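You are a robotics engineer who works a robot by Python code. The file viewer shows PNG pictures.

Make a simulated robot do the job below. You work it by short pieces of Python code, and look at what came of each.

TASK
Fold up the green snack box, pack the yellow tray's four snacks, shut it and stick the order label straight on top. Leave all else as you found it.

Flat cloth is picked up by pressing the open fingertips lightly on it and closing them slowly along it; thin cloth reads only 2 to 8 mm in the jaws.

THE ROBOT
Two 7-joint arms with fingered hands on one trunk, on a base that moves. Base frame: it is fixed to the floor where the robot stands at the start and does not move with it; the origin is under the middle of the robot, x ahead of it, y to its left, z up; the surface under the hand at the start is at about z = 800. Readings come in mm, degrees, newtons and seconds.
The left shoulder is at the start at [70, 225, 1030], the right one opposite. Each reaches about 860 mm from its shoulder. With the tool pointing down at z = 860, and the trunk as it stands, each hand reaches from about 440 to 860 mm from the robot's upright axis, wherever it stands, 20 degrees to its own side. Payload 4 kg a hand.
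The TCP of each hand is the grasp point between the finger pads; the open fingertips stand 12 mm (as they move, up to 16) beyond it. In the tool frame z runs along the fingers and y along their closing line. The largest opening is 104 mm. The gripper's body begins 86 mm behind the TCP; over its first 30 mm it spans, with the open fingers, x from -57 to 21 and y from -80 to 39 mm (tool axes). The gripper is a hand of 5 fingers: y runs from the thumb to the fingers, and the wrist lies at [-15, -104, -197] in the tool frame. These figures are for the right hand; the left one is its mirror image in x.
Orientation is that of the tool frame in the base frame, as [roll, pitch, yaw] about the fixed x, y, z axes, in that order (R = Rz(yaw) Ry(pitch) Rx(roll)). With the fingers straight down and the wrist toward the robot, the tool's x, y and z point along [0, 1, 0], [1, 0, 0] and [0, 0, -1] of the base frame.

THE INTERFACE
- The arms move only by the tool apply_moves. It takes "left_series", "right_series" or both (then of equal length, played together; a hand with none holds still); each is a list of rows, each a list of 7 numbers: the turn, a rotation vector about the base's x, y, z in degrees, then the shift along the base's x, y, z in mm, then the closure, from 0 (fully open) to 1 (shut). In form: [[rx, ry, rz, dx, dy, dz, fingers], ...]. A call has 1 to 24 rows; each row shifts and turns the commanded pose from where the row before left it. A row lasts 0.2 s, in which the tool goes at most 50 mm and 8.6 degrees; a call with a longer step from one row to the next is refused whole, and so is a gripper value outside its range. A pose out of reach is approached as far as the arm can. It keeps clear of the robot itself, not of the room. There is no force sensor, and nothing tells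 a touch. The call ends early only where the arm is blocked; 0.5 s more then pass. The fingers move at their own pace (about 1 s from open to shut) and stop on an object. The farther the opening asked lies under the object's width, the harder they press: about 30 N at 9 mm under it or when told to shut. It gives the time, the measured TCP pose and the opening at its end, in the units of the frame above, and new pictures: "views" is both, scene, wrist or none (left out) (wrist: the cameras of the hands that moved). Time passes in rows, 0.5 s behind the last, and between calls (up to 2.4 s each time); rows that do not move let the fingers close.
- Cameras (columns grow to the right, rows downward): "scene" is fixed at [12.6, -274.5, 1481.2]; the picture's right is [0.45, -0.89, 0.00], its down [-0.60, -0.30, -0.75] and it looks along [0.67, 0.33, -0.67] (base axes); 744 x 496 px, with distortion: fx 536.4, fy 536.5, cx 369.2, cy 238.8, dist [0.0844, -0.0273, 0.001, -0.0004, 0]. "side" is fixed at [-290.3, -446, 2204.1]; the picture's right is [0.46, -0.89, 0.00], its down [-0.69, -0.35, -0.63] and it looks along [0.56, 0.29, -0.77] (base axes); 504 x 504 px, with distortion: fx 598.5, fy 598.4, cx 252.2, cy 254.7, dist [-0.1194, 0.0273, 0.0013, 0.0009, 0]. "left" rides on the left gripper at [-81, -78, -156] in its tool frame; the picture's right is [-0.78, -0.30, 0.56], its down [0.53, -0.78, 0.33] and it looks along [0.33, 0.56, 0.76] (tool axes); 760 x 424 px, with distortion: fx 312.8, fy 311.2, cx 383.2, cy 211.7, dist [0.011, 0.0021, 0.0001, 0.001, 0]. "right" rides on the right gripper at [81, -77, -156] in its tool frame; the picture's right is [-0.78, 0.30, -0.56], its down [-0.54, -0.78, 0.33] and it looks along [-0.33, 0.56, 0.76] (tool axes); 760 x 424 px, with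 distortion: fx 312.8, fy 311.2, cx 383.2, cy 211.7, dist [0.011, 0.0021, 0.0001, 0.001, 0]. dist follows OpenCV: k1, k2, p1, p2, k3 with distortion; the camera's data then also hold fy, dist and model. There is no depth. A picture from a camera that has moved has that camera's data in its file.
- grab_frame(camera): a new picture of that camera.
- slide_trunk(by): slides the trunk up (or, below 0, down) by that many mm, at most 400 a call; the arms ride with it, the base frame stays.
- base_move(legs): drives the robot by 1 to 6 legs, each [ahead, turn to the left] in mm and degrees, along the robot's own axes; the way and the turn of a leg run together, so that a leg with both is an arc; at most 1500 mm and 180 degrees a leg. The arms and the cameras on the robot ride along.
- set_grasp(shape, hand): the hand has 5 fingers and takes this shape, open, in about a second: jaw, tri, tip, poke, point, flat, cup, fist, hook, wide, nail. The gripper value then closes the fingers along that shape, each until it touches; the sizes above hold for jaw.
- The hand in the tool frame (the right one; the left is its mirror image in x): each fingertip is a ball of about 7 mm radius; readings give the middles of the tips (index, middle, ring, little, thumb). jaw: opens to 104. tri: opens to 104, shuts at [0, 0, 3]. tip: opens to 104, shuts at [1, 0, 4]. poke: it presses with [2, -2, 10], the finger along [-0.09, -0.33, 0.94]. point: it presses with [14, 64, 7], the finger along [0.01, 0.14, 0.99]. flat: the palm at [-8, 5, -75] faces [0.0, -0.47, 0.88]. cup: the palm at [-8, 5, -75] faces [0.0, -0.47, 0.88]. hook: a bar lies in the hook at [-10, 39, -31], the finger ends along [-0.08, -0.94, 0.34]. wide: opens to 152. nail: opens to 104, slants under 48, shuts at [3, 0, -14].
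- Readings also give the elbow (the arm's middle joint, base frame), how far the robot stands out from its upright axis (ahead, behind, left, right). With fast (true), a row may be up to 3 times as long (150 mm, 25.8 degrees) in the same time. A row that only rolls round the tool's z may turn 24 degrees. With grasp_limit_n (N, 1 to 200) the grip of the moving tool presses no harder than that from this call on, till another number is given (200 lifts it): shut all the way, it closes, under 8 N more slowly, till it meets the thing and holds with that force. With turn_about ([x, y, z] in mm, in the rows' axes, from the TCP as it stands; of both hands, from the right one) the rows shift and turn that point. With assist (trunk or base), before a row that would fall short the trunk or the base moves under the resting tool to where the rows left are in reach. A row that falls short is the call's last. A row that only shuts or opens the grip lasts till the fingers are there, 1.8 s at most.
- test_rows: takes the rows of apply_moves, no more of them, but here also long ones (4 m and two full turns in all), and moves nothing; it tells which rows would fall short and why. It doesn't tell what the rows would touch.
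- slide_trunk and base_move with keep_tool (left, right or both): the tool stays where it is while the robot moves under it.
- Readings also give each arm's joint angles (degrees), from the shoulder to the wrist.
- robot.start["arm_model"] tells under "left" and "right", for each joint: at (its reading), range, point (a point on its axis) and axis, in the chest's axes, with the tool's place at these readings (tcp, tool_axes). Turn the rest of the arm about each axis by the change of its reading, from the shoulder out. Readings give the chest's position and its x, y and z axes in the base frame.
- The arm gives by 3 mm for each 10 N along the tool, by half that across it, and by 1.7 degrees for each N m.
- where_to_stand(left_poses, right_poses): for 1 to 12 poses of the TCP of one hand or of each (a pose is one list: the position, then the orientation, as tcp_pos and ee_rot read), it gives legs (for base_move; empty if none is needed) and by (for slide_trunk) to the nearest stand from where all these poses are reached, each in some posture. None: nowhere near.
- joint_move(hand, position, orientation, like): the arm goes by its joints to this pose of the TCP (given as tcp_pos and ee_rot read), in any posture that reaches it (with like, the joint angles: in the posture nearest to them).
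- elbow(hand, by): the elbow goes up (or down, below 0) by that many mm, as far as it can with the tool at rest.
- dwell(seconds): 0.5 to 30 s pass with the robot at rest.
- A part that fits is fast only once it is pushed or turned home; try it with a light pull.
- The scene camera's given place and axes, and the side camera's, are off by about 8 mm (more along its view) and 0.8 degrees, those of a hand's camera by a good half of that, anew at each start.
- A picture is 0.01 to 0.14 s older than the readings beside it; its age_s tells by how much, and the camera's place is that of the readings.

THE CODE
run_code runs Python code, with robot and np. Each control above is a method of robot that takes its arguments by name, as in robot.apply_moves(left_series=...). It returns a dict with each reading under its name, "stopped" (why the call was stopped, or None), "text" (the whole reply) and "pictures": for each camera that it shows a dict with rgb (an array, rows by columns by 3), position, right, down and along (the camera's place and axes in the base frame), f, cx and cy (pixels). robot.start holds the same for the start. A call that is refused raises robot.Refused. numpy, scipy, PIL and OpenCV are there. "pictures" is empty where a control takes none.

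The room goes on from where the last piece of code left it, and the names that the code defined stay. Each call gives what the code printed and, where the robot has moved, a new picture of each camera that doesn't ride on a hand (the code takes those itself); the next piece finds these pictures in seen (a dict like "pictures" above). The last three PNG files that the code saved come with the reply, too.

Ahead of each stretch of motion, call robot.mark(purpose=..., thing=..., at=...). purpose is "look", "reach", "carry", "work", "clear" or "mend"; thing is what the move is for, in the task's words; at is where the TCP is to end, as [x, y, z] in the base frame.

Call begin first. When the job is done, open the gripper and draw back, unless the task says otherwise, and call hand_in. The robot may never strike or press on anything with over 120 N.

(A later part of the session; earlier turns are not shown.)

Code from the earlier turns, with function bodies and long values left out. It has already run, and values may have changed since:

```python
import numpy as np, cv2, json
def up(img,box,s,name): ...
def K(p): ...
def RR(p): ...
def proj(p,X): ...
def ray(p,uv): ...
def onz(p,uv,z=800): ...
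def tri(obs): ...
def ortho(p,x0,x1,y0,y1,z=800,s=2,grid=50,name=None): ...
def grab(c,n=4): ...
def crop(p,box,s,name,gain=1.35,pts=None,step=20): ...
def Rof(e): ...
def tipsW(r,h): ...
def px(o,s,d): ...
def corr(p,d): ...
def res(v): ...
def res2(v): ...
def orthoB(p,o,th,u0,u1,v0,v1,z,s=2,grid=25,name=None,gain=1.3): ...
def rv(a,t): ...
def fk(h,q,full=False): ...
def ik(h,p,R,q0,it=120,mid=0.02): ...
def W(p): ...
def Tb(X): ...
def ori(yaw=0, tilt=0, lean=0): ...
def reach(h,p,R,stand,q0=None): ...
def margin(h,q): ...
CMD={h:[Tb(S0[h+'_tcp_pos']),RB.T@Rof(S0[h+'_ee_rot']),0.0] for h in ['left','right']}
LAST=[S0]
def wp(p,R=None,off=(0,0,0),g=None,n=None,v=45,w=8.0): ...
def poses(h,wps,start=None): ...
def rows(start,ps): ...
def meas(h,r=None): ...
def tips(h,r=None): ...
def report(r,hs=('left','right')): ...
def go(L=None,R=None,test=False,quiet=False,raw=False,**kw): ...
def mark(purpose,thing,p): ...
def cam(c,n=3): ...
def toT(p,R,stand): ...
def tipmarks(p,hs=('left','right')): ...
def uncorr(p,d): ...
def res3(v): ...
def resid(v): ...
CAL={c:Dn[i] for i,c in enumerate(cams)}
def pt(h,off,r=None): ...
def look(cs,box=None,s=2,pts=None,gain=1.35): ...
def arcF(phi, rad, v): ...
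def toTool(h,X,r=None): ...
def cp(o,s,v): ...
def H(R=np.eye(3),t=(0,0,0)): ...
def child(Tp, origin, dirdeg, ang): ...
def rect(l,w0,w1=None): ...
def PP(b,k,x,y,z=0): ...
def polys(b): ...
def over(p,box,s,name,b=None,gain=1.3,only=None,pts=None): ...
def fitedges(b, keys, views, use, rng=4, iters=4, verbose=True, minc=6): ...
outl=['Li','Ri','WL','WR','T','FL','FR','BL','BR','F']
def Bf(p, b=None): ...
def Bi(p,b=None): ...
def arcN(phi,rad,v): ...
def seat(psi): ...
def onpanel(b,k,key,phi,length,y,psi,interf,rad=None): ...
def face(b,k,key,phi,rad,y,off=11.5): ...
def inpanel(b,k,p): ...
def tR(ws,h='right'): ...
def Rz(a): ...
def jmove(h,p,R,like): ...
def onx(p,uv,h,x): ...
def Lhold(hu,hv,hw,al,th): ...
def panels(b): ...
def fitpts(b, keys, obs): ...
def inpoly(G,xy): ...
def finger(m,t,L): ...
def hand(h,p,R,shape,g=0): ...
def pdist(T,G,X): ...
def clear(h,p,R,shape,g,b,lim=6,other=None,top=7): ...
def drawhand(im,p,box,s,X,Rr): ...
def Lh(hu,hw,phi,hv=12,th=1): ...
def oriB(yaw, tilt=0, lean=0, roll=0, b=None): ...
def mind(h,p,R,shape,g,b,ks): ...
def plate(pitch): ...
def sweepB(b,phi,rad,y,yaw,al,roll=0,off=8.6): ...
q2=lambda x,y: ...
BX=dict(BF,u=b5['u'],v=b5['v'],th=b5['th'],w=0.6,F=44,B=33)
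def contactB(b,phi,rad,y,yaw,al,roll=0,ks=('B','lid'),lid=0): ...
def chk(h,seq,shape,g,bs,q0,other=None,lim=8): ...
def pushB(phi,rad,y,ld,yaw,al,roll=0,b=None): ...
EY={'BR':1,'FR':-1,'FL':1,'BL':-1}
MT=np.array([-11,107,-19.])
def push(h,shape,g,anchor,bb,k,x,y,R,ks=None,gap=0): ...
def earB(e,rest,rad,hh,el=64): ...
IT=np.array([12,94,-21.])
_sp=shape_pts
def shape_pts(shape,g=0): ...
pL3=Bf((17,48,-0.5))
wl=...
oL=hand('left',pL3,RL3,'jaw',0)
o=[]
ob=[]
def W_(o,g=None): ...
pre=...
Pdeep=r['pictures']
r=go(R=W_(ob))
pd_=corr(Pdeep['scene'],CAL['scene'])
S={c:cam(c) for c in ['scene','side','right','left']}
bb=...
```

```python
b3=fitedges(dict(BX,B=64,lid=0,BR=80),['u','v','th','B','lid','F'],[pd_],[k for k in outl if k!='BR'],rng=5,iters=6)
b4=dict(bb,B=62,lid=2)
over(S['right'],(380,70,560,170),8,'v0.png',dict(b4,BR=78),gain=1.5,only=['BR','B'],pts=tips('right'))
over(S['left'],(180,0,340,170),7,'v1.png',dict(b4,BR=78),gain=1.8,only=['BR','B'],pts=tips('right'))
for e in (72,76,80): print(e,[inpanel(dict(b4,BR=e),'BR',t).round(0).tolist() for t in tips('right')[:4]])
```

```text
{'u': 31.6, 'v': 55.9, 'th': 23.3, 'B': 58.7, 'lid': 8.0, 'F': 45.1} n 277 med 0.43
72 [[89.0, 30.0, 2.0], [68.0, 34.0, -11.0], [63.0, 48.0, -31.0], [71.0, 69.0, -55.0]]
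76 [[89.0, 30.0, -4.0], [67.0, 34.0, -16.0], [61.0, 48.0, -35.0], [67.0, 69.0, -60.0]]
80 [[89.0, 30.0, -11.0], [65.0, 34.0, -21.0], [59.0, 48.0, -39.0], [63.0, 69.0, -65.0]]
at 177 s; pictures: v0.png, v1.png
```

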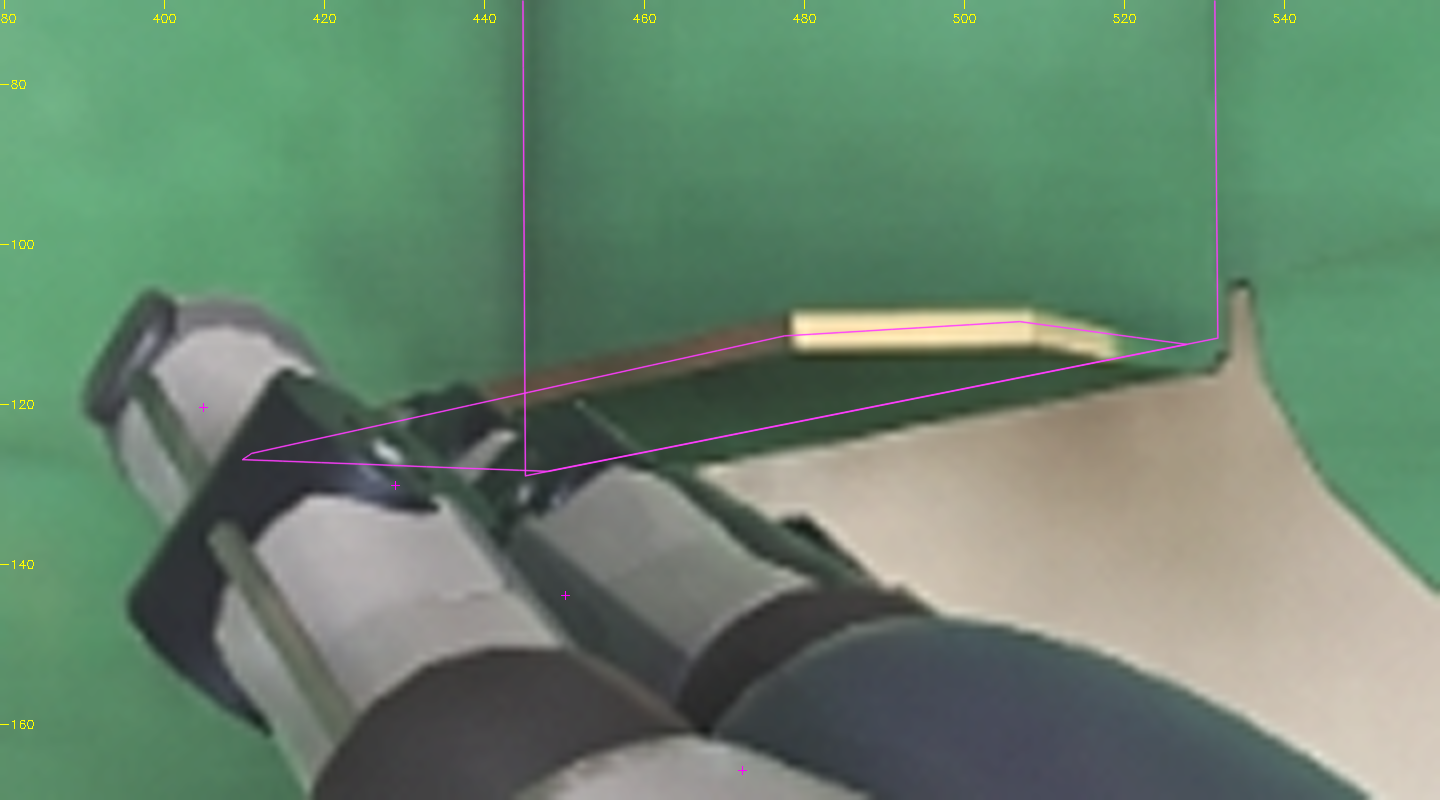

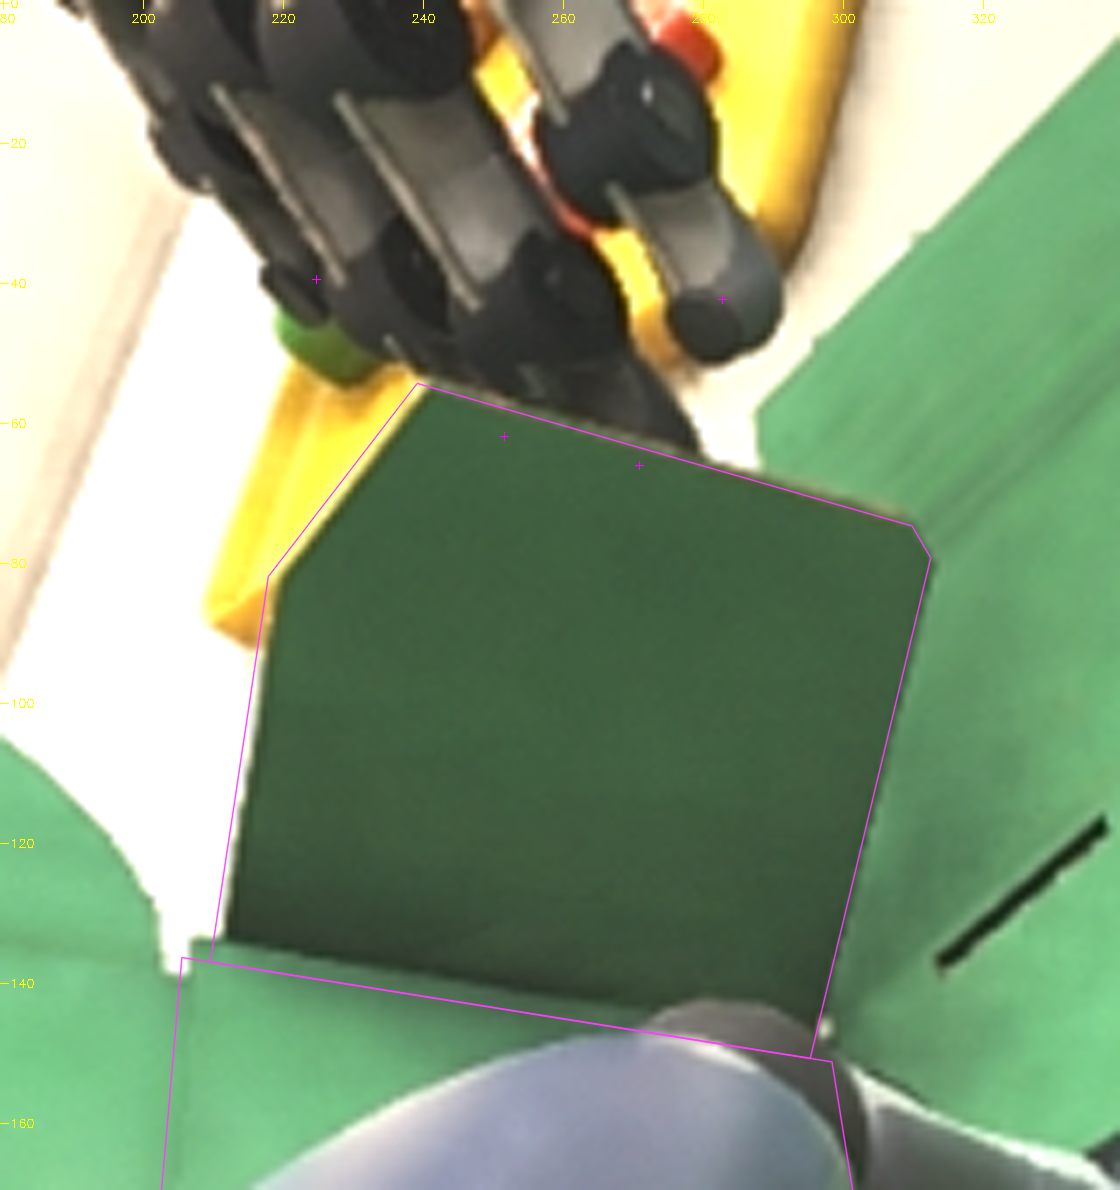

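```python
BX.update(u=31.8,v=56.1,th=23.25,B=63,lid=1.5,F=45,BR=78)
IT=np.array([12.3,96,-24.]); shape_pts=_sp
o=[]
for f,yaw,tl,x in [(45,48,-20,62),(62,47,-20,63),(80,46,-20,64),(98,46,-20,65),(115,46,-20,66),(130,46,-20,66),(141,46,-20,66),(147,46,-20,66)]:
    o.append(push('right','flat',0,MT,dict(BX,F=f),'F',x,42,oriB(yaw,tl)))
ob=[push('right','flat',0,MT,dict(BX,F=f),'F',66,y,oriB(yw,-20)) for f,y,yw in [(132,42,46),(114,44,46),(96,50,44),(80,62,42)]]
pre=[wp(Bf((5,-158,70)),oriB(56,-22),off=MT,v=49.5),wp(Bf((-115,-110,86)),oriB(50,-21),off=MT,v=49.5),wp(Bf((-150,-70,72)),oriB(48,-20),off=MT,v=49.5),wp(Bf((-148,-46,44)),oriB(48,-20),off=MT,v=49.5)]
pp=poses('right',pre)
chk('right',[(p,R) for p,R,g in pp]+[a for a,_ in o+ob],'flat',0,[BX]*len(pp)+[b for _,b in o+ob],LAST[0]['right_joint angles'],oL,lim=12)
for (p,R),bb in o: print(round(bb['F']),[inpanel(bb,'F',p+R@np.array(t)).round(0).tolist() for t in [IT,MT,(-32,99,-25)]],Bi(p+R@MT).round(0))
tR(pre+W_(o))
```

```text
[ -64. -240.   92.] q [60, 44, -58, 111, 73, -91, 2] 0.0 0.0 
[-106. -222.   97.] q [58, 45, -58, 121, 71, -93, 12] 0.0 0.0 
[-149. -203.  102.] q [57, 45, -59, 129, 70, -95, 23] 0.0 0.0 
[-192. -185.  107.] q [57, 42, -60, 137, 68, -98, 34] 0.0 0.0 
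[-211. -163.   99.] q [56, 38, -63, 139, 64, -100, 40] 0.0 0.0 
[-230. -142.   91.] q [55, 34, -66, 141, 60, -102, 46] 0.0 0.0 
[-228. -118.   63.] q [53, 30, -71, 137, 54, -100, 46] 0.0 0.0 ringtip/F:-2 littletip/F:5 ring/F:9 middletip/F:10
[-231. -114.   34.] q [50, 30, -74, 136, 48, -97, 45] 0.0 0.0 littletip/F:0 little/F:1 middletip/table:8 ring/F:10 ringtip/F:12
[-218. -113.   60.] q [53, 29, -71, 135, 53, -100, 46] 0.0 0.0 littletip/F:0 ring/F:10 ringtip/F:10 little/F:11
[-191. -111.   80.] q [56, 28, -68, 131, 57, -100, 44] 0.0 0.0 ringtip/F:0 littletip/F:1 ring/F:8
[-168. -111.   87.] q [58, 28, -66, 128, 59, -99, 41] 0.0 0.0 ringtip/F:0 littletip/F:8 middletip/F:10
[-145. -111.   86.] q [59, 28, -65, 123, 60, -98, 37] 0.0 0.0 ringtip/F:0 middletip/F:7
[-125. -111.   78.] q [59, 28, -66, 119, 59, -96, 34] 0.0 0.0 ringtip/F:0 middletip/F:3
[-113. -111.   68.] q [58, 28, -66, 117, 58, -94, 32] 0.0 0.0 middletip/F:0 ringtip/F:0
[-108. -111.   63.] q [58, 28, -66, 116, 58, -93, 31] 0.1 0.0 middletip/F:0 ringtip/F:1
[-123. -111.   76.] q [59, 28, -66, 119, 59, -95, 33] 0.0 0.0 ringtip/F:0 middletip/F:2
[-146. -113.   86.] q [59, 29, -65, 124, 60, -98, 37] 0.0 0.0 ringtip/F:0 middletip/F:7
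[-173. -116.   88.] q [58, 29, -66, 129, 59, -100, 43] 0.0 0.0 ringtip/F:0 littletip/F:9 middletip/F:10
[-195. -125.   82.] q [56, 31, -66, 134, 57, -101, 47] 0.0 0.0 ringtip/F:0 littletip/F:4 littletip/FR:7 ring/F:10 middletip/F:11
45 [[84.0, 33.0, -53.0], [62.0, 42.0, -42.0], [59.0, 60.0, -28.0]] [-151.  -42.   15.]
62 [[81.0, 32.0, -50.0], [63.0, 42.0, -34.0], [65.0, 60.0, -20.0]] [-137.  -42.   41.]
80 [[76.0, 32.0, -42.0], [64.0, 42.0, -21.0], [70.0, 61.0, -8.0]] [-109.  -42.   61.]
98 [[70.0, 32.0, -42.0], [65.0, 42.0, -18.0], [75.0, 61.0, -8.0]] [-86. -42.  68.]
115 [[64.0, 32.0, -39.0], [66.0, 42.0, -15.0], [78.0, 61.0, -8.0]] [-63. -42.  67.]
130 [[58.0, 32.0, -34.0], [66.0, 42.0, -11.0], [80.0, 61.0, -8.0]] [-43. -42.  59.]
141 [[54.0, 32.0, -29.0], [66.0, 42.0, -8.0], [80.0, 61.0, -8.0]] [-31. -42.  49.]
147 [[52.0, 32.0, -28.0], [66.0, 42.0, -8.0], [80.0, 61.0, -9.0]] [-26. -42.  44.]
every row is in reach
at 179 s; pictures: scene, side
```

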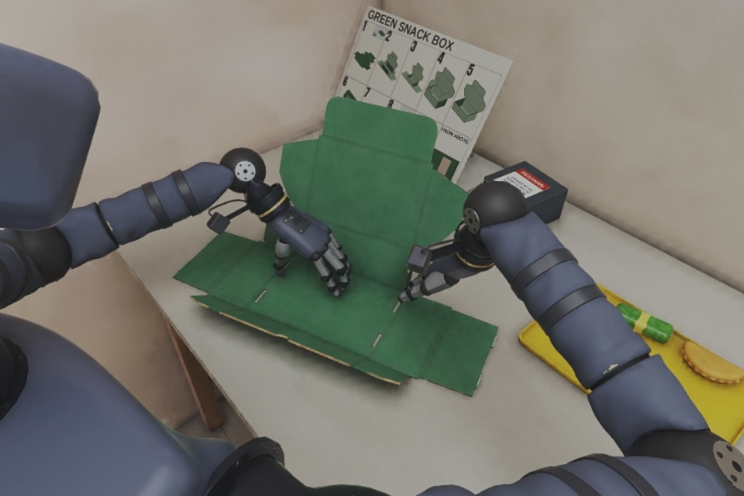

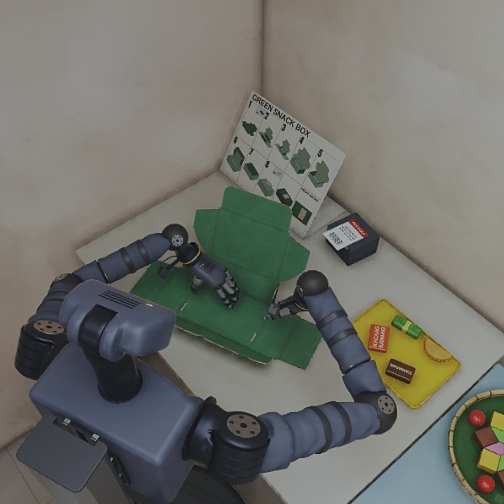

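```python
RJ=np.array([-28,60,0.]); IJ=np.array([6,59,3.]); TJ=np.array([0,-59.5,2.])
def jawpt(name,g):
    a={'I':([6,59,3],[6,7,4]),'M':([-11,59,4],[-11,7,4]),'R':([-28,60,0],[-27,8,0]),'T':([0,-59.5,2],[0,-8,3])}[name]; return np.array(a[0],float)*(1-g)+g*np.array(a[1],float)
def slide(h,shape,g,p,R,bb,d,ks,gap=0,n=12):
    d=np.array(d,float); d/=np.linalg.norm(d)
    for i in range(n): p=p+d*(mind(h,p,R,shape,g,bb,ks)[0]-gap)
    return (p,R),bb
g=0.5; A=jawpt('R',g); eu=Rz(BX['th'])@[1,0,0]; ev=Rz(BX['th'])@[0,1,0]
for yaw,tl in [(25,5),(32,8)]:
    R=oriB(yaw,tl); o=[]
    for f,hh in [(45,40),(62,45),(80,52),(98,58)]:
        o.append(slide('right','jaw',g,Bf((-175,-62,hh))-R@A,R,dict(BX,F=f),eu,('F',)))
    for f in (115,130,141,147): o.append(push('right','jaw',g,A,dict(BX,F=f),'F',63,62,R))
    chk('right',[a for a,_ in o],'jaw',g,[b for _,b in o],LAST[0]['right_joint angles'],oL,lim=8)
    for (p,R),bb in o: print(round(bb['F']),[inpanel(bb,'F',p+R@jawpt(t,g)).round(0).tolist() for t in 'IMR'],Bi(p+R@A).round(0))
```

```text
[-190.  -51.   37.] q [39, 23, -78, 137, 7, -99, 63] 0.0 0.0 ring/F:0 ringtip/F:0 middle/F:1 littletip/F:3 middletip/F:4
[-173.  -51.   42.] q [40, 23, -76, 135, 10, -97, 61] 0.0 0.0 middle/F:0 ring/F:0 littletip/F:2 little/F:3 ringtip/F:4
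[-150.  -51.   49.] q [42, 23, -73, 133, 13, -95, 60] 0.0 0.0 middle/F:0 ring/F:1 little/F:3 littletip/F:3 ringtip/F:3 middletip/F:7
[-125.  -51.   55.] q [44, 23, -71, 130, 17, -93, 58] 0.0 0.0 middle/F:0 ring/F:0 ringtip/F:0 littletip/F:2 middletip/F:2 little/F:6
[-101.  -51.   59.] q [46, 23, -69, 126, 20, -91, 56] 0.0 0.0 middletip/F:0 middle/F:0 ring/F:1 ringtip/F:1 littletip/F:3
[-85. -51.  52.] q [46, 23, -68, 123, 20, -88, 55] 0.0 0.0 ringtip/F:0 middletip/F:2 middle/F:2 ring/F:4 littletip/F:6
[-76. -51.  44.] q [46, 24, -68, 121, 20, -85, 54] 0.0 0.0 ringtip/F:0 middletip/F:2 middle/F:4 ring/F:7 indextip/F:7
[-71. -51.  40.] q [46, 24, -68, 120, 20, -84, 53] 0.1 0.0 ringtip/F:0 middletip/F:1 middle/F:5 indextip/F:5
45 [[85.0, 32.0, -36.0], [80.0, 47.0, -31.0], [77.0, 62.0, -23.0]] [-148.  -62.   40.]
62 [[67.0, 32.0, -41.0], [63.0, 47.0, -35.0], [64.0, 62.0, -26.0]] [-130.  -62.   45.]
80 [[54.0, 32.0, -37.0], [53.0, 47.0, -30.0], [55.0, 62.0, -22.0]] [-108.  -62.   52.]
98 [[50.0, 32.0, -28.0], [50.0, 47.0, -21.0], [55.0, 62.0, -14.0]] [-83. -62.  58.]
115 [[54.0, 32.0, -21.0], [56.0, 47.0, -14.0], [63.0, 62.0, -9.0]] [-59. -62.  62.]
130 [[51.0, 32.0, -17.0], [55.0, 47.0, -11.0], [63.0, 62.0, -8.0]] [-43. -62.  55.]
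141 [[49.0, 32.0, -15.0], [55.0, 47.0, -10.0], [63.0, 62.0, -8.0]] [-33. -62.  47.]
147 [[49.0, 32.0, -13.0], [54.0, 47.0, -9.0], [63.0, 62.0, -8.0]] [-29. -62.  43.]
[-190.  -57.   35.] q [35, 27, -76, 139, 6, -90, 55] 0.0 0.0 ring/F:0 ringtip/F:0 littletip/F:1 middle/F:3 middletip/F:5
[-172.  -57.   40.] q [37, 28, -73, 137, 9, -88, 54] 0.0 0.0 littletip/F:0 ring/F:0 little/F:2 middle/F:2 ringtip/F:3
[-149.  -57.   47.] q [39, 28, -71, 135, 13, -87, 52] 0.0 0.0 littletip/F:0 ring/F:0 little/F:1 middle/F:2 ringtip/F:2 middletip/F:7
[-125.  -57.   53.] q [41, 28, -69, 131, 17, -85, 51] 0.0 0.0 ring/F:0 ringtip/F:0 littletip/F:1 middletip/F:3 middle/F:3 little/F:5
[-101.  -57.   57.] q [43, 27, -67, 128, 20, -82, 49] 0.0 0.0 ringtip/F:0 ring/F:1 littletip/F:2 middletip/F:2 middle/F:2
[-86. -57.  50.] q [43, 27, -67, 125, 21, -80, 48] 0.0 0.0 ringtip/F:0 middletip/F:4 middle/F:4 ring/F:5 littletip/F:6
[-76. -57.  43.] q [43, 28, -67, 123, 21, -77, 47] 0.0 0.0 ringtip/F:0 middletip/F:3 middle/F:6
[-72. -57.  38.] q [43, 28, -67, 122, 21, -76, 46] 0.1 0.0 ringtip/F:0 middletip/F:2 middle/F:7 indextip/F:7
45 [[87.0, 34.0, -37.0], [80.0, 48.0, -31.0], [76.0, 62.0, -22.0]] [-146.  -62.   40.]
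62 [[68.0, 34.0, -43.0], [64.0, 48.0, -35.0], [63.0, 62.0, -25.0]] [-129.  -62.   45.]
80 [[55.0, 34.0, -38.0], [52.0, 48.0, -29.0], [55.0, 62.0, -20.0]] [-106.  -62.   52.]
98 [[49.0, 34.0, -30.0], [50.0, 48.0, -21.0], [55.0, 62.0, -13.0]] [-82. -62.  58.]
115 [[52.0, 34.0, -23.0], [55.0, 48.0, -15.0], [63.0, 62.0, -8.0]] [-58. -62.  62.]
130 [[49.0, 34.0, -20.0], [54.0, 48.0, -13.0], [63.0, 62.0, -8.0]] [-43. -62.  55.]
141 [[47.0, 34.0, -17.0], [53.0, 48.0, -11.0], [63.0, 62.0, -8.0]] [-33. -62.  47.]
147 [[46.0, 34.0, -15.0], [53.0, 48.0, -10.0], [63.0, 62.0, -8.0]] [-29. -62.  43.]
at 179 s; pictures: none, as the robot has not moved
```

```python
g=0.15; A=jawpt('R',g); R=oriB(30,-4); oF=[]
for f,hh in [(44,42),(62,46),(80,53),(98,58)]:
    oF.append(slide('right','jaw',g,Bf((-175,-70,hh))-R@A,R,dict(BX,F=f),eu,('F',)))
for f in (115,130,141,147): oF.append(push('right','jaw',g,A,dict(BX,F=f),'F',63,70,R))
oFb=[push('right','jaw',g,A,dict(BX,F=f),'F',x,y,R) for f,x,y in [(132,63,70),(114,62,72),(96,58,80),(78,52,98)]]
pre=[wp(Bf((-10,-205,92)),oriB(52,-18),off=A,g=g,v=49.5),wp(Bf((-135,-125,82)),oriB(33,-6),off=A,v=49.5),wp(Bf((-152,-88,66)),R,off=A,v=49.5)]
pp=poses('right',pre)
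chk('right',[(p,R) for p,R,g in pp]+[a for a,_ in oF+oFb],'jaw',g,[BX]*len(pp)+[b for _,b in oF+oFb],LAST[0]['right_joint angles'],oL,lim=7)
print([Bi(p+R_@A).round(0).tolist() for (p,R_),_ in oF+oFb], 'start',Bi(CMD['right'][0]+CMD['right'][1]@A).round(0),clear('right',*CMD['right'][:2],'jaw',0,BX,lim=20))
def earpath(h,k,wall,spec,hh=42,b=None):
    b=b or BX; out=[]; gs=[]; s=1 if h=='right' else -1
    for e,fw,yaw,tl,nm,x,back in spec:
        bb=dict(b); bb[k]=e; bb[wall]=fw; R=oriB(s*yaw,tl); g=back if back is not True else 0.2
        for it in range(12 if back is True else 1):
            o=push(h,'jaw',g,jawpt(nm,g),bb,k,x,EY[k]*hh,R)
            if back is True:
                d=-inpanel(bb,wall,o[0][0]+R@jawpt('T',g))[2]-8.8; g=float(np.clip(g+d/110,0,0.95))
        out.append(o); gs.append(g)
    return out,gs
oE,gE=earpath('right','FR','F',[(0,77,28,-4,'M',52,0.15),(22,82,24,-4,'M',58,0.15),(45,85,19,-3,'I',54,0.15),(68,84,13,-2,'I',57,0.15),(90,80,7,-1,'I',60,0.2),(110,81,2,0,'I',60,True),(128,82,0,0,'I',60,True),(143,83,0,0,'I',60,True),(155,84,0,0,'I',60,True)])
print(np.round(gE,2))
chk('right',[a for a,_ in oE],'jaw',gE,[b for _,b in oE],[43,27,-67,128,20,-82,49],oL,lim=7)
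for ((p,R_),bb),g_ in zip(oE,gE): print(bb['FR'],[inpanel(bb,'FR',p+R_@jawpt(t,g_)).round(0).tolist() for t in 'IMR'],'thumb',inpanel(bb,'F',p+R_@jawpt('T',g_)).round(0))
```

```text
[ -63. -227.  108.] q [60, 45, -56, 114, 72, -90, 8] 0.0 0.0 
[ -96. -203.  103.] q [57, 45, -57, 123, 67, -88, 20] 0.0 0.0 
[-129. -179.   98.] q [54, 44, -58, 131, 60, -89, 32] 0.0 0.0 
[-162. -154.   92.] q [52, 42, -61, 139, 51, -92, 44] 0.1 0.0 
[-194. -130.   87.] q [46, 35, -62, 144, 40, -100, 53] 1.1 0.3 
[-211.  -90.   70.] q [44, 26, -70, 143, 27, -105, 60] 0.1 0.0 
[-204.  -72.   46.] q [42, 25, -73, 139, 23, -101, 59] 0.0 0.0 littletip/F:0 ring/F:2 ringtip/F:2 middletip/F:3 middle/F:3
[-186.  -72.   50.] q [44, 25, -71, 136, 26, -100, 57] 0.0 0.0 littletip/F:0 middle/F:2 ring/F:2 ringtip/F:3 little/F:5
[-164.  -72.   57.] q [46, 25, -69, 133, 29, -98, 55] 0.0 0.0 littletip/F:0 middle/F:2 ring/F:2 ringtip/F:3 little/F:5 middletip/F:7
[-140.  -72.   62.] q [47, 25, -67, 130, 32, -96, 53] 0.0 0.0 littletip/F:0 ring/F:2 ringtip/F:2 middletip/F:4 middle/F:4
[-117.  -72.   66.] q [49, 25, -65, 126, 34, -94, 50] 0.0 0.0 ringtip/F:0 littletip/F:3 middletip/F:3 middle/F:3 ring/F:4
[-102.  -72.   59.] q [49, 25, -65, 123, 34, -91, 49] 0.0 0.0 ringtip/F:0 middletip/F:5 middle/F:6
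[-92. -72.  51.] q [49, 25, -65, 121, 34, -89, 47] 0.0 0.0 ringtip/F:0 middletip/F:3
[-88. -72.  46.] q [49, 25, -65, 120, 33, -88, 47] 0.1 0.0 ringtip/F:0 middletip/F:2
[-100.  -72.   57.] q [49, 25, -65, 123, 34, -91, 48] 0.0 0.0 ringtip/F:0 middletip/F:4 middle/F:6
[-118.  -74.   65.] q [49, 25, -65, 127, 34, -94, 50] 0.0 0.0 ringtip/F:0 littletip/F:2 middletip/F:3 middle/F:3 ring/F:3
[-143.  -82.   64.] q [47, 27, -66, 132, 32, -96, 53] 0.0 0.0 littletip/F:0 ring/F:2 ringtip/F:2 middletip/F:4 middle/F:4
[-167. -100.   52.] q [44, 31, -68, 137, 30, -95, 54] 0.0 0.0 littletip/F:0 littletip/FR:0 little/F:2 middle/F:2 ring/F:2 little/FR:3 ringtip/F:4
[[-145.0, -70.0, 42.0], [-127.0, -70.0, 46.0], [-105.0, -70.0, 53.0], [-81.0, -70.0, 58.0], [-58.0, -70.0, 62.0], [-43.0, -70.0, 55.0], [-33.0, -70.0, 47.0], [-29.0, -70.0, 43.0], [-41.0, -70.0, 54.0], [-59.0, -72.0, 61.0], [-84.0, -80.0, 60.0], [-108.0, -98.0, 48.0]] start [  23. -204.   63.] 
[0.15 0.15 0.15 0.15 0.2  0.44 0.33 0.29 0.33]
[-166. -181.   43.] q [37, 49, -61, 142, 33, -85, 50] 0.0 0.0 middle/FR:0 ring/FR:3 ringtip/FR:4 littletip/FR:5
[-137. -189.   50.] q [40, 48, -58, 138, 36, -85, 50] 0.0 0.0 middle/FR:0 middletip/FR:4
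[ -98. -185.   52.] q [42, 44, -58, 132, 35, -86, 52] 0.0 0.0 middle/FR:0 index/FR:1 indextip/FR:1 middletip/FR:1
[ -82. -164.   53.] q [43, 38, -59, 129, 30, -92, 57] 0.0 0.0 index/FR:0 indextip/FR:0
[ -73. -138.   57.] q [45, 31, -61, 126, 25, -98, 63] 0.0 0.0 index/FR:0 indextip/FR:1
[ -55. -121.   56.] q [46, 26, -62, 121, 21, -101, 66] 0.0 0.0 thumbtip/F:1 thumbtip/FR:1 thumb/F:2 thumb/FR:2
[ -38. -121.   57.] q [47, 25, -61, 118, 21, -100, 66] 0.0 0.0 thumbtip/F:-3 thumb/F:-3 thumbtip/FR:-3 thumb/FR:-3 middle/BR:3 middletip/BR:3
[ -29. -106.   57.] q [48, 22, -62, 115, 20, -100, 66] 0.0 0.0 thumb/FR:-8 thumbtip/FR:-7 thumb/F:-1 thumbtip/F:0 ringtip/BR:1 ring/BR:2 middle/BR:3
[-26. -91.  55.] q [49, 19, -63, 112, 20, -100, 67] 0.0 0.0 thumbtip/FR:-9 thumb/FR:-9 thumbtip/F:2 thumb/F:2 ring/BR:4 ringtip/BR:4
0 [[37.0, -45.0, -38.0], [52.0, -42.0, -31.0], [66.0, -44.0, -21.0]] thumb [  72.  205. -122.]
22 [[41.0, -44.0, -27.0], [58.0, -42.0, -27.0], [75.0, -45.0, -25.0]] thumb [ 65. 210. -99.]
45 [[54.0, -42.0, -14.0], [69.0, -41.0, -21.0], [85.0, -44.0, -27.0]] thumb [ 57. 201. -66.]
68 [[57.0, -42.0, -12.0], [67.0, -41.0, -26.0], [78.0, -44.0, -39.0]] thumb [ 57. 176. -50.]
90 [[60.0, -42.0, -11.0], [62.0, -41.0, -28.0], [66.0, -44.0, -45.0]] thumb [ 61. 144. -34.]
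110 [[62.0, -42.0, -21.0], [56.0, -41.0, -37.0], [53.0, -45.0, -54.0]] thumb [ 54. 122.  -7.]
128 [[68.0, -41.0, -54.0], [58.0, -40.0, -68.0], [49.0, -44.0, -82.0]] thumb [ 54. 121.   3.]
143 [[70.0, -40.0, -70.0], [57.0, -40.0, -80.0], [44.0, -43.0, -91.0]] thumb [ 52. 106.  10.]
155 [[68.0, -40.0, -77.0], [53.0, -40.0, -84.0], [39.0, -43.0, -92.0]] thumb [50. 91. 14.]
at 179 s; pictures: none, as the robot has not moved
```

```python
def mind(h,p,R,shape,g,b,ks,parts=None):
    N,X,Rr=hand(h,p,R,shape,g); T,G=panels(b); best=(1e9,)
    if parts is not None: m=np.isin(N,parts); N,X,Rr=N[m],X[m],Rr[m]
    for k in ks:
        d=pdist(T[k],G[k],X)-Rr; i=d.argmin()
        if d[i]<best[0]: best=(round(d[i],1),str(N[i]),k)
    return best
THB=['thumb','thumbtip']; FING=[a+b for a in('index','middle','ring','little') for b in('','tip')]
def push(h,shape,g,anchor,bb,k,x,y,R,ks=None,gap=0,parts=None):
    a=np.array(anchor,float)*([-1,1,1] if h=='left' else 1); T,G=panels(bb); n=T[k][:3,2]
    p=PP(bb,k,x,y,-45)-R@a
    for i in range(10): p=p+n*(mind(h,p,R,shape,g,bb,ks or (k,),parts)[0]-gap)
    return (p,R),bb
def slide(h,shape,g,p,R,bb,d,ks,gap=0,n=14,parts=None):
    d=np.array(d,float); d/=np.linalg.norm(d)
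    for i in range(n): p=p+d*(mind(h,p,R,shape,g,bb,ks,parts)[0]-gap)
    return (p,R),bb
g=0; A=TJ; oF=[]
for f,hh,yaw in [(44,44,122),(62,50,126),(80,57,129),(98,62,131)]:
    R=oriB(yaw,0); oF.append(slide('right','jaw',g,Bf((-175,-80,hh))-R@A,R,dict(BX,F=f),eu,('F',),parts=THB))
for f in (115,130,141,147): oF.append(push('right','jaw',g,A,dict(BX,F=f),'F',64,80,oriB(133,0),parts=THB))
oFb=[push('right','jaw',g,A,dict(BX,F=f),'F',x,y,oriB(yaw,0),parts=THB) for f,x,y,yaw in [(132,64,80,134),(114,62,82,136),(96,58,90,139),(78,52,108,142)]]
pre=[wp(Bf((-75,-205,72)),oriB(82,-10),off=A,g=g,v=49.5),wp(Bf((-135,-130,76)),oriB(106,-3),off=A,v=49.5),wp(Bf((-150,-92,60)),oriB(116,0),off=A,v=49.5)]
pp=poses('right',pre)
print('start thumb',Bi(CMD['right'][0]+CMD['right'][1]@A).round(0),clear('right',*CMD['right'][:2],'jaw',0,BX,lim=20))
chk('right',[(p,R) for p,R,g in pp]+[a for a,_ in oF+oFb],'jaw',g,[BX]*len(pp)+[b for _,b in oF+oFb],LAST[0]['right_joint angles'],oL,lim=10)
print([Bi(p+R_@A).round(0).tolist() for p,R_,_ in pp],[Bi(p+R_@A).round(0).tolist() for (p,R_),_ in oF+oFb])
def earpath(h,k,wall,spec,hh=45,b=None):
    b=b or BX; out=[]; gs=[]; s=1 if h=='right' else -1
    for e,fw,yaw,tl,x,back in spec:
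        bb=dict(b); bb[k]=e; bb[wall]=fw; R=oriB(s*yaw,tl); g=back if back is not True else 0.0
        for it in range(14 if back is True else 1):
            o=push(h,'jaw',g,jawpt('T',g),bb,k,x,EY[k]*hh,R,parts=THB)
            if back is True: g=float(np.clip(g+mind(h,*o[0],'jaw',g,bb,(wall,),FING)[0]/130,0,0.95))
        out.append(o); gs.append(g)
    return out,gs
oE,gE=earpath('right','FR','F',[(0,77,147,0,55,0),(22,82,150,0,58,0),(45,85,153,0,59,0),(68,84,156,0,60,0),(90,80,158,0,60,0),(110,81,158,0,60,True),(128,82,156,0,60,True),(143,83,154,0,60,True),(155,84,152,0,60,True)])
print(np.round(gE,2))
chk('right',[a for a,_ in oE],'jaw',gE,[b for _,b in oE],[55,30,-55,110,70,-80,-80],oL,lim=10)
for ((p,R_),bb),g_ in zip(oE,gE): print(bb['FR'],[inpanel(bb,'F',p+R_@jawpt(t,g_)).round(0).tolist() for t in 'IMR'],'thumb',inpanel(bb,'FR',p+R_@jawpt('T',g_)).round(0))
```

```text
start thumb [ -56. -278.  103.] 
[ -36. -208.   78.] q [60, 39, -59, 104, 72, -87, -7] 0.0 0.0 
[ -46. -187.   73.] q [59, 38, -59, 105, 73, -85, -11] 0.0 0.0 
[ -56. -166.   68.] q [57, 37, -59, 107, 74, -82, -15] 0.0 0.0 
[ -67. -147.   64.] q [56, 36, -60, 108, 75, -80, -20] 0.0 0.0 
[ -88. -127.   66.] q [55, 34, -60, 110, 77, -80, -23] 0.0 0.0 
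[-109. -108.   69.] q [55, 33, -61, 112, 79, -80, -25] 0.0 0.0 indextip/F:3
[-130.  -90.   72.] q [54, 31, -61, 114, 80, -80, -28] 0.0 0.0 middletip/F:-1 indextip/F:9
[-151.  -73.   75.] q [54, 29, -62, 115, 82, -80, -31] 0.0 0.0 
[-164.  -55.   68.] q [53, 26, -63, 114, 83, -80, -34] 0.0 0.0 thumbtip/F:8 thumbtip/FR:10
[-176.  -39.   62.] q [53, 24, -65, 112, 84, -80, -38] 0.0 0.0 
[-172.  -30.   46.] q [53, 21, -66, 107, 85, -80, -46] 0.0 0.0 thumbtip/F:0 thumb/F:6
[-156.  -32.   52.] q [55, 20, -66, 103, 89, -83, -52] 0.0 0.0 thumbtip/F:0 thumb/F:0
[-136.  -34.   59.] q [57, 18, -65, 98, 92, -86, -57] 0.0 0.0 thumbtip/F:0 thumb/F:0
[-116.  -35.   64.] q [59, 17, -65, 93, 93, -88, -62] 0.0 0.0 thumbtip/F:0 thumb/F:4
[-98. -36.  65.] q [61, 15, -64, 88, 95, -90, -66] 0.0 0.0 thumbtip/F:0
[-83. -36.  58.] q [61, 14, -65, 84, 95, -90, -69] 0.0 0.0 thumbtip/F:0
[-73. -36.  50.] q [61, 14, -65, 81, 94, -90, -72] 0.0 0.0 thumbtip/F:0
[-68. -36.  45.] q [61, 13, -65, 79, 94, -90, -73] 0.1 0.0 thumbtip/F:0
[-82. -37.  56.] q [61, 14, -65, 83, 95, -91, -71] 0.0 0.0 thumbtip/F:0
[-102.  -41.   63.] q [60, 16, -65, 88, 95, -91, -69] 0.0 0.0 thumbtip/F:0
[-124.  -51.   62.] q [59, 18, -65, 93, 96, -92, -69] 0.0 0.0 thumbtip/F:0 thumb/F:3
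[-148.  -71.   51.] q [57, 22, -66, 99, 96, -92, -70] 0.0 0.0 thumb/F:0 thumbtip/F:1 thumbtip/FR:3 thumb/FR:3
[[-60.0, -259.0, 95.0], [-65.0, -241.0, 88.0], [-70.0, -223.0, 80.0], [-75.0, -205.0, 72.0], [-90.0, -186.0, 73.0], [-105.0, -168.0, 74.0], [-120.0, -149.0, 75.0], [-135.0, -130.0, 76.0], [-143.0, -111.0, 68.0], [-150.0, -92.0, 60.0]] [[-141.0, -80.0, 44.0], [-122.0, -80.0, 50.0], [-99.0, -80.0, 57.0], [-77.0, -80.0, 62.0], [-57.0, -80.0, 63.0], [-42.0, -80.0, 56.0], [-33.0, -80.0, 48.0], [-28.0, -80.0, 43.0], [-40.0, -80.0, 54.0], [-59.0, -82.0, 61.0], [-79.0, -90.0, 60.0], [-101.0, -108.0, 49.0]]
[0.   0.   0.   0.   0.   0.22 0.28 0.37 0.45]
[-151. -137.   44.] q [52, 29, -60, 103, 96, -99, -78] 0.0 0.0 thumb/FR:0 thumbtip/FR:1
[-124. -143.   49.] q [55, 27, -60, 96, 98, -103, -84] 0.0 0.0 thumbtip/FR:0 thumb/FR:0
[-100. -137.   51.] q [57, 24, -61, 89, 97, -105, -89] 0.0 0.0 thumbtip/FR:0 thumb/FR:0
[ -85. -123.   53.] q [60, 20, -62, 84, 97, -107, -93] 0.0 0.0 thumbtip/FR:0 thumb/FR:0
[ -81. -103.   58.] q [61, 16, -62, 80, 97, -108, -94] 0.0 0.0 thumb/FR:0 thumbtip/FR:1
[-70. -84.  57.] q [62, 12, -63, 75, 96, -107, -95] 0.0 0.0 littletip/F:0 thumbtip/FR:0 thumb/FR:1 little/F:7 ring/F:9
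[-72. -66.  56.] q [62, 10, -63, 74, 95, -106, -93] 0.0 0.0 littletip/F:0 thumbtip/FR:0 thumb/FR:3 little/F:5 ringtip/F:10
[-76. -54.  54.] q [62, 9, -63, 75, 95, -104, -90] 0.0 0.0 littletip/F:0 thumbtip/FR:0 thumb/FR:5 little/F:6 ringtip/F:9
[-81. -47.  52.] q [61, 9, -63, 76, 94, -102, -88] 0.0 0.0 littletip/F:0 thumbtip/FR:0 little/F:3 thumb/FR:7 ringtip/F:9
0 [[67.0, 110.0, -114.0], [64.0, 96.0, -105.0], [66.0, 81.0, -96.0]] thumb [ 55. -45. -14.]
22 [[59.0, 119.0, -94.0], [57.0, 104.0, -86.0], [59.0, 89.0, -78.0]] thumb [ 58. -45. -12.]
45 [[53.0, 116.0, -74.0], [52.0, 100.0, -67.0], [55.0, 85.0, -59.0]] thumb [ 59. -45. -11.]
68 [[56.0, 105.0, -59.0], [54.0, 89.0, -52.0], [57.0, 73.0, -46.0]] thumb [ 60. -45. -11.]
90 [[63.0, 87.0, -51.0], [61.0, 71.0, -44.0], [64.0, 55.0, -38.0]] thumb [ 60. -45. -11.]
110 [[58.0, 72.0, -30.0], [56.0, 56.0, -24.0], [60.0, 40.0, -18.0]] thumb [ 60. -45.  -9.]
128 [[56.0, 53.0, -31.0], [54.0, 38.0, -24.0], [57.0, 22.0, -18.0]] thumb [ 60. -45.  -9.]
143 [[53.0, 42.0, -31.0], [52.0, 27.0, -24.0], [55.0, 11.0, -17.0]] thumb [ 60. -45.  -9.]
155 [[51.0, 35.0, -33.0], [50.0, 20.0, -25.0], [53.0, 5.0, -18.0]] thumb [ 60. -45.  -9.]
at 179 s; pictures: none, as the robot has not moved
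```

```python
pre=[wp(Bf((-75,-205,90)),oriB(82,-10),off=A,g=0,v=49.5),wp(Bf((-135,-130,86)),oriB(106,-3),off=A,v=49.5),wp(Bf((-152,-92,62)),oriB(114,0),off=A,v=49.5)]
pp=poses('right',pre)
print([clear('right',p,R,'jaw',0,BX,lim=8,other=oL) for p,R,_ in pp])
mark('reach','front wall of the green snack box',oF[0][0][0])
robot.set_grasp(shape='jaw',hand='right'); CMD['right'][2]=0
r=go(R=pre+W_(oF[:1]),quiet=True) if False else None
mark('work','front wall of the green snack box',oF[-1][0][0])
r=go(R=pre+W_(oF),views='both'); Pdeep=r['pictures']
pd_=corr(Pdeep['scene'],CAL['scene'])
over(pd_,(170,190,520,420),4,'v0.png',oF[-1][1],only=['F','FL','FR','base'])
over(corr(Pdeep['right'],CAL['right']),(0,0,760,424),2,'v1.png',oF[-1][1],gain=1.2,only=['F','FL','FR','base'])
mark('clear','front wall of the green snack box',oFb[-1][0][0])
r=go(R=W_(oFb)+[wp(Bf((-110,-140,46)),oriB(145,0),off=A)])
```

```text
['', '', '', '', '', '', '', '', '', '']
t185.3 right tcp [-18.3  -5.5  48. ] err [-1.6 -1.   2.7] rot [-0.1 -0.3 -0.3] w 102.2 q [60, 13, -64, 80, 93, -91, -72] elb [  13. -331.  195.] chest 1149.8
    tips [[-73.9, 13.6, 44.8], [-67.8, 28.9, 44.0], [36.0, -29.9, 46.8]] tool [[5.2, 58.5, 2.9], [-11.2, 59.2, 3.7], [0.2, -59.6, 1.5]]
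t187.4 right tcp [ -71.1 -105.6   47.5] err [ 1.1 -1.8 -0.5] rot [ 0.2 -0.1 -0.1] w 98.1 q [55, 27, -64, 104, 97, -94, -73] elb [  14. -414.  181.] chest 1149.3
    tips [[-129.4, -98.7, 44.5], [-126.8, -82.5, 43.7], [-13.3, -118.2, 45.4]] tool [[5.2, 58.5, 2.9], [-11.2, 59.2, 3.7], [0.4, -59.2, 2.2]]
at 188 s; pictures: scene, side, v0.png, v1.png
```

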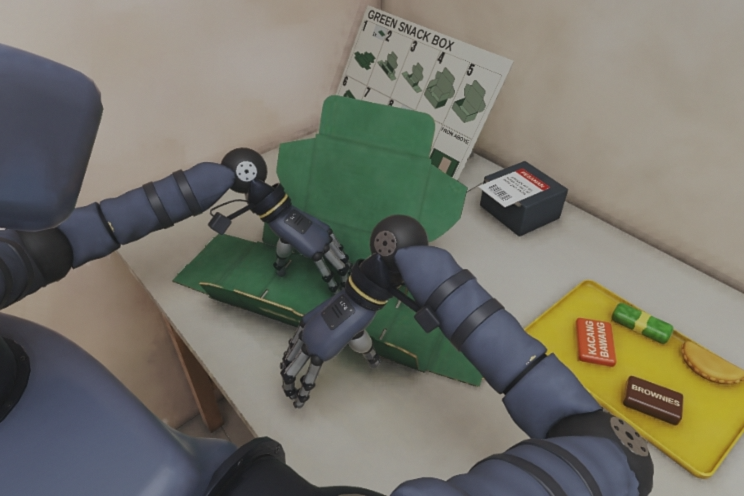

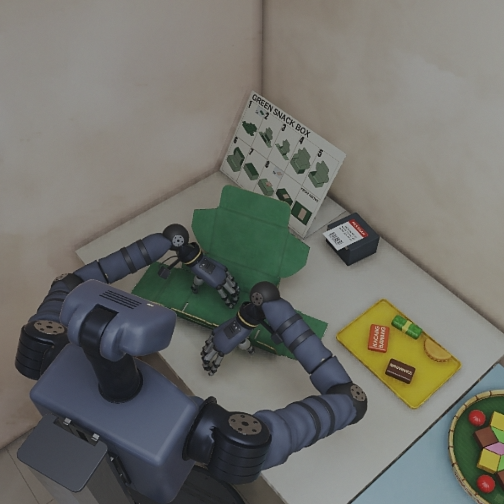

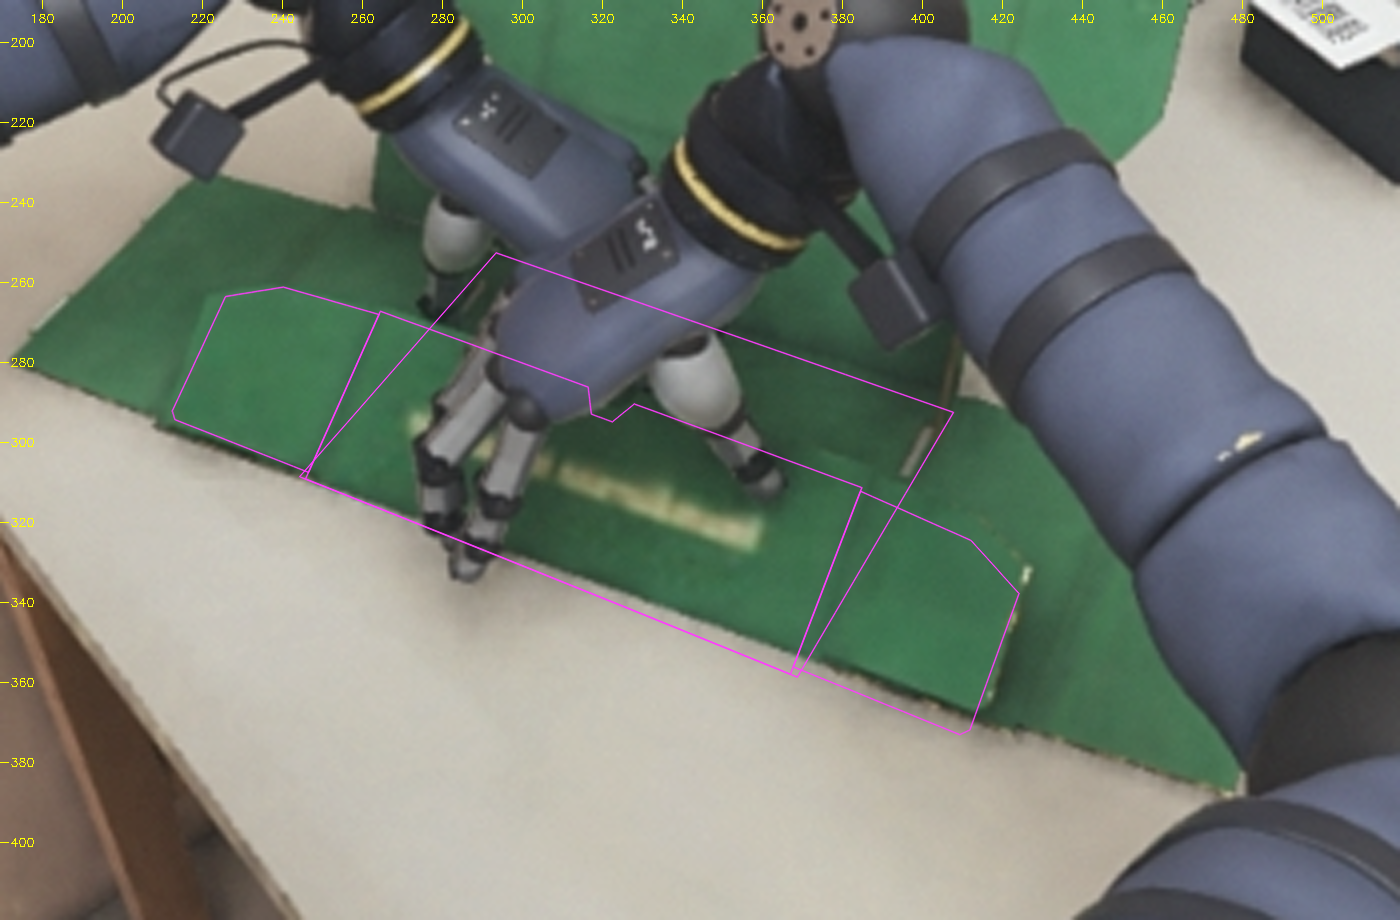

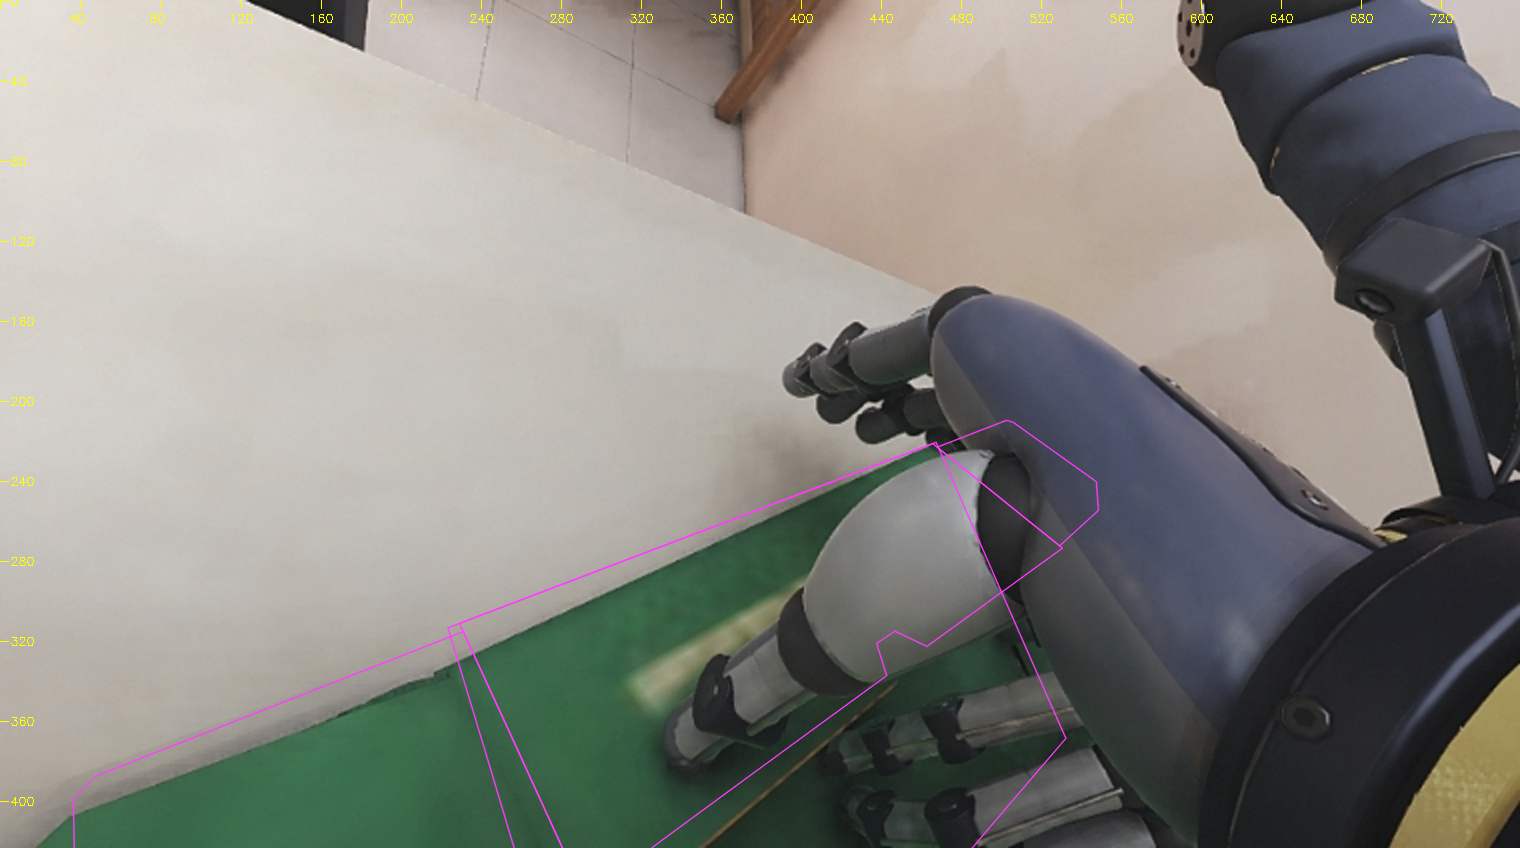

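```python
S={c:cam(c) for c in ['scene','side','right','left']}
for F0 in (70,80):
    bb=fitedges(dict(BX,F=F0,th=25,u=34),['u','v','th','B','lid','F'],[S['scene'],S['side']],[k for k in outl if k!='BR'],rng=6,iters=6)
over(S['scene'],(160,90,520,420),3,'v0.png',bb)
over(S['right'],(0,0,760,424),2,'v1.png',bb,gain=1.2)
over(S['left'],(0,0,760,424),2,'v2.png',bb,gain=1.2)
```

```text
{'u': 38.7, 'v': 56.3, 'th': 26.2, 'B': 58.0, 'lid': 6.7, 'F': 74.1} n 674 med 0.49
{'u': 38.7, 'v': 56.3, 'th': 26.3, 'B': 57.7, 'lid': 7.2, 'F': 74.1} n 670 med 0.51
at 195 s; pictures: v0.png, v1.png, v2.png
```

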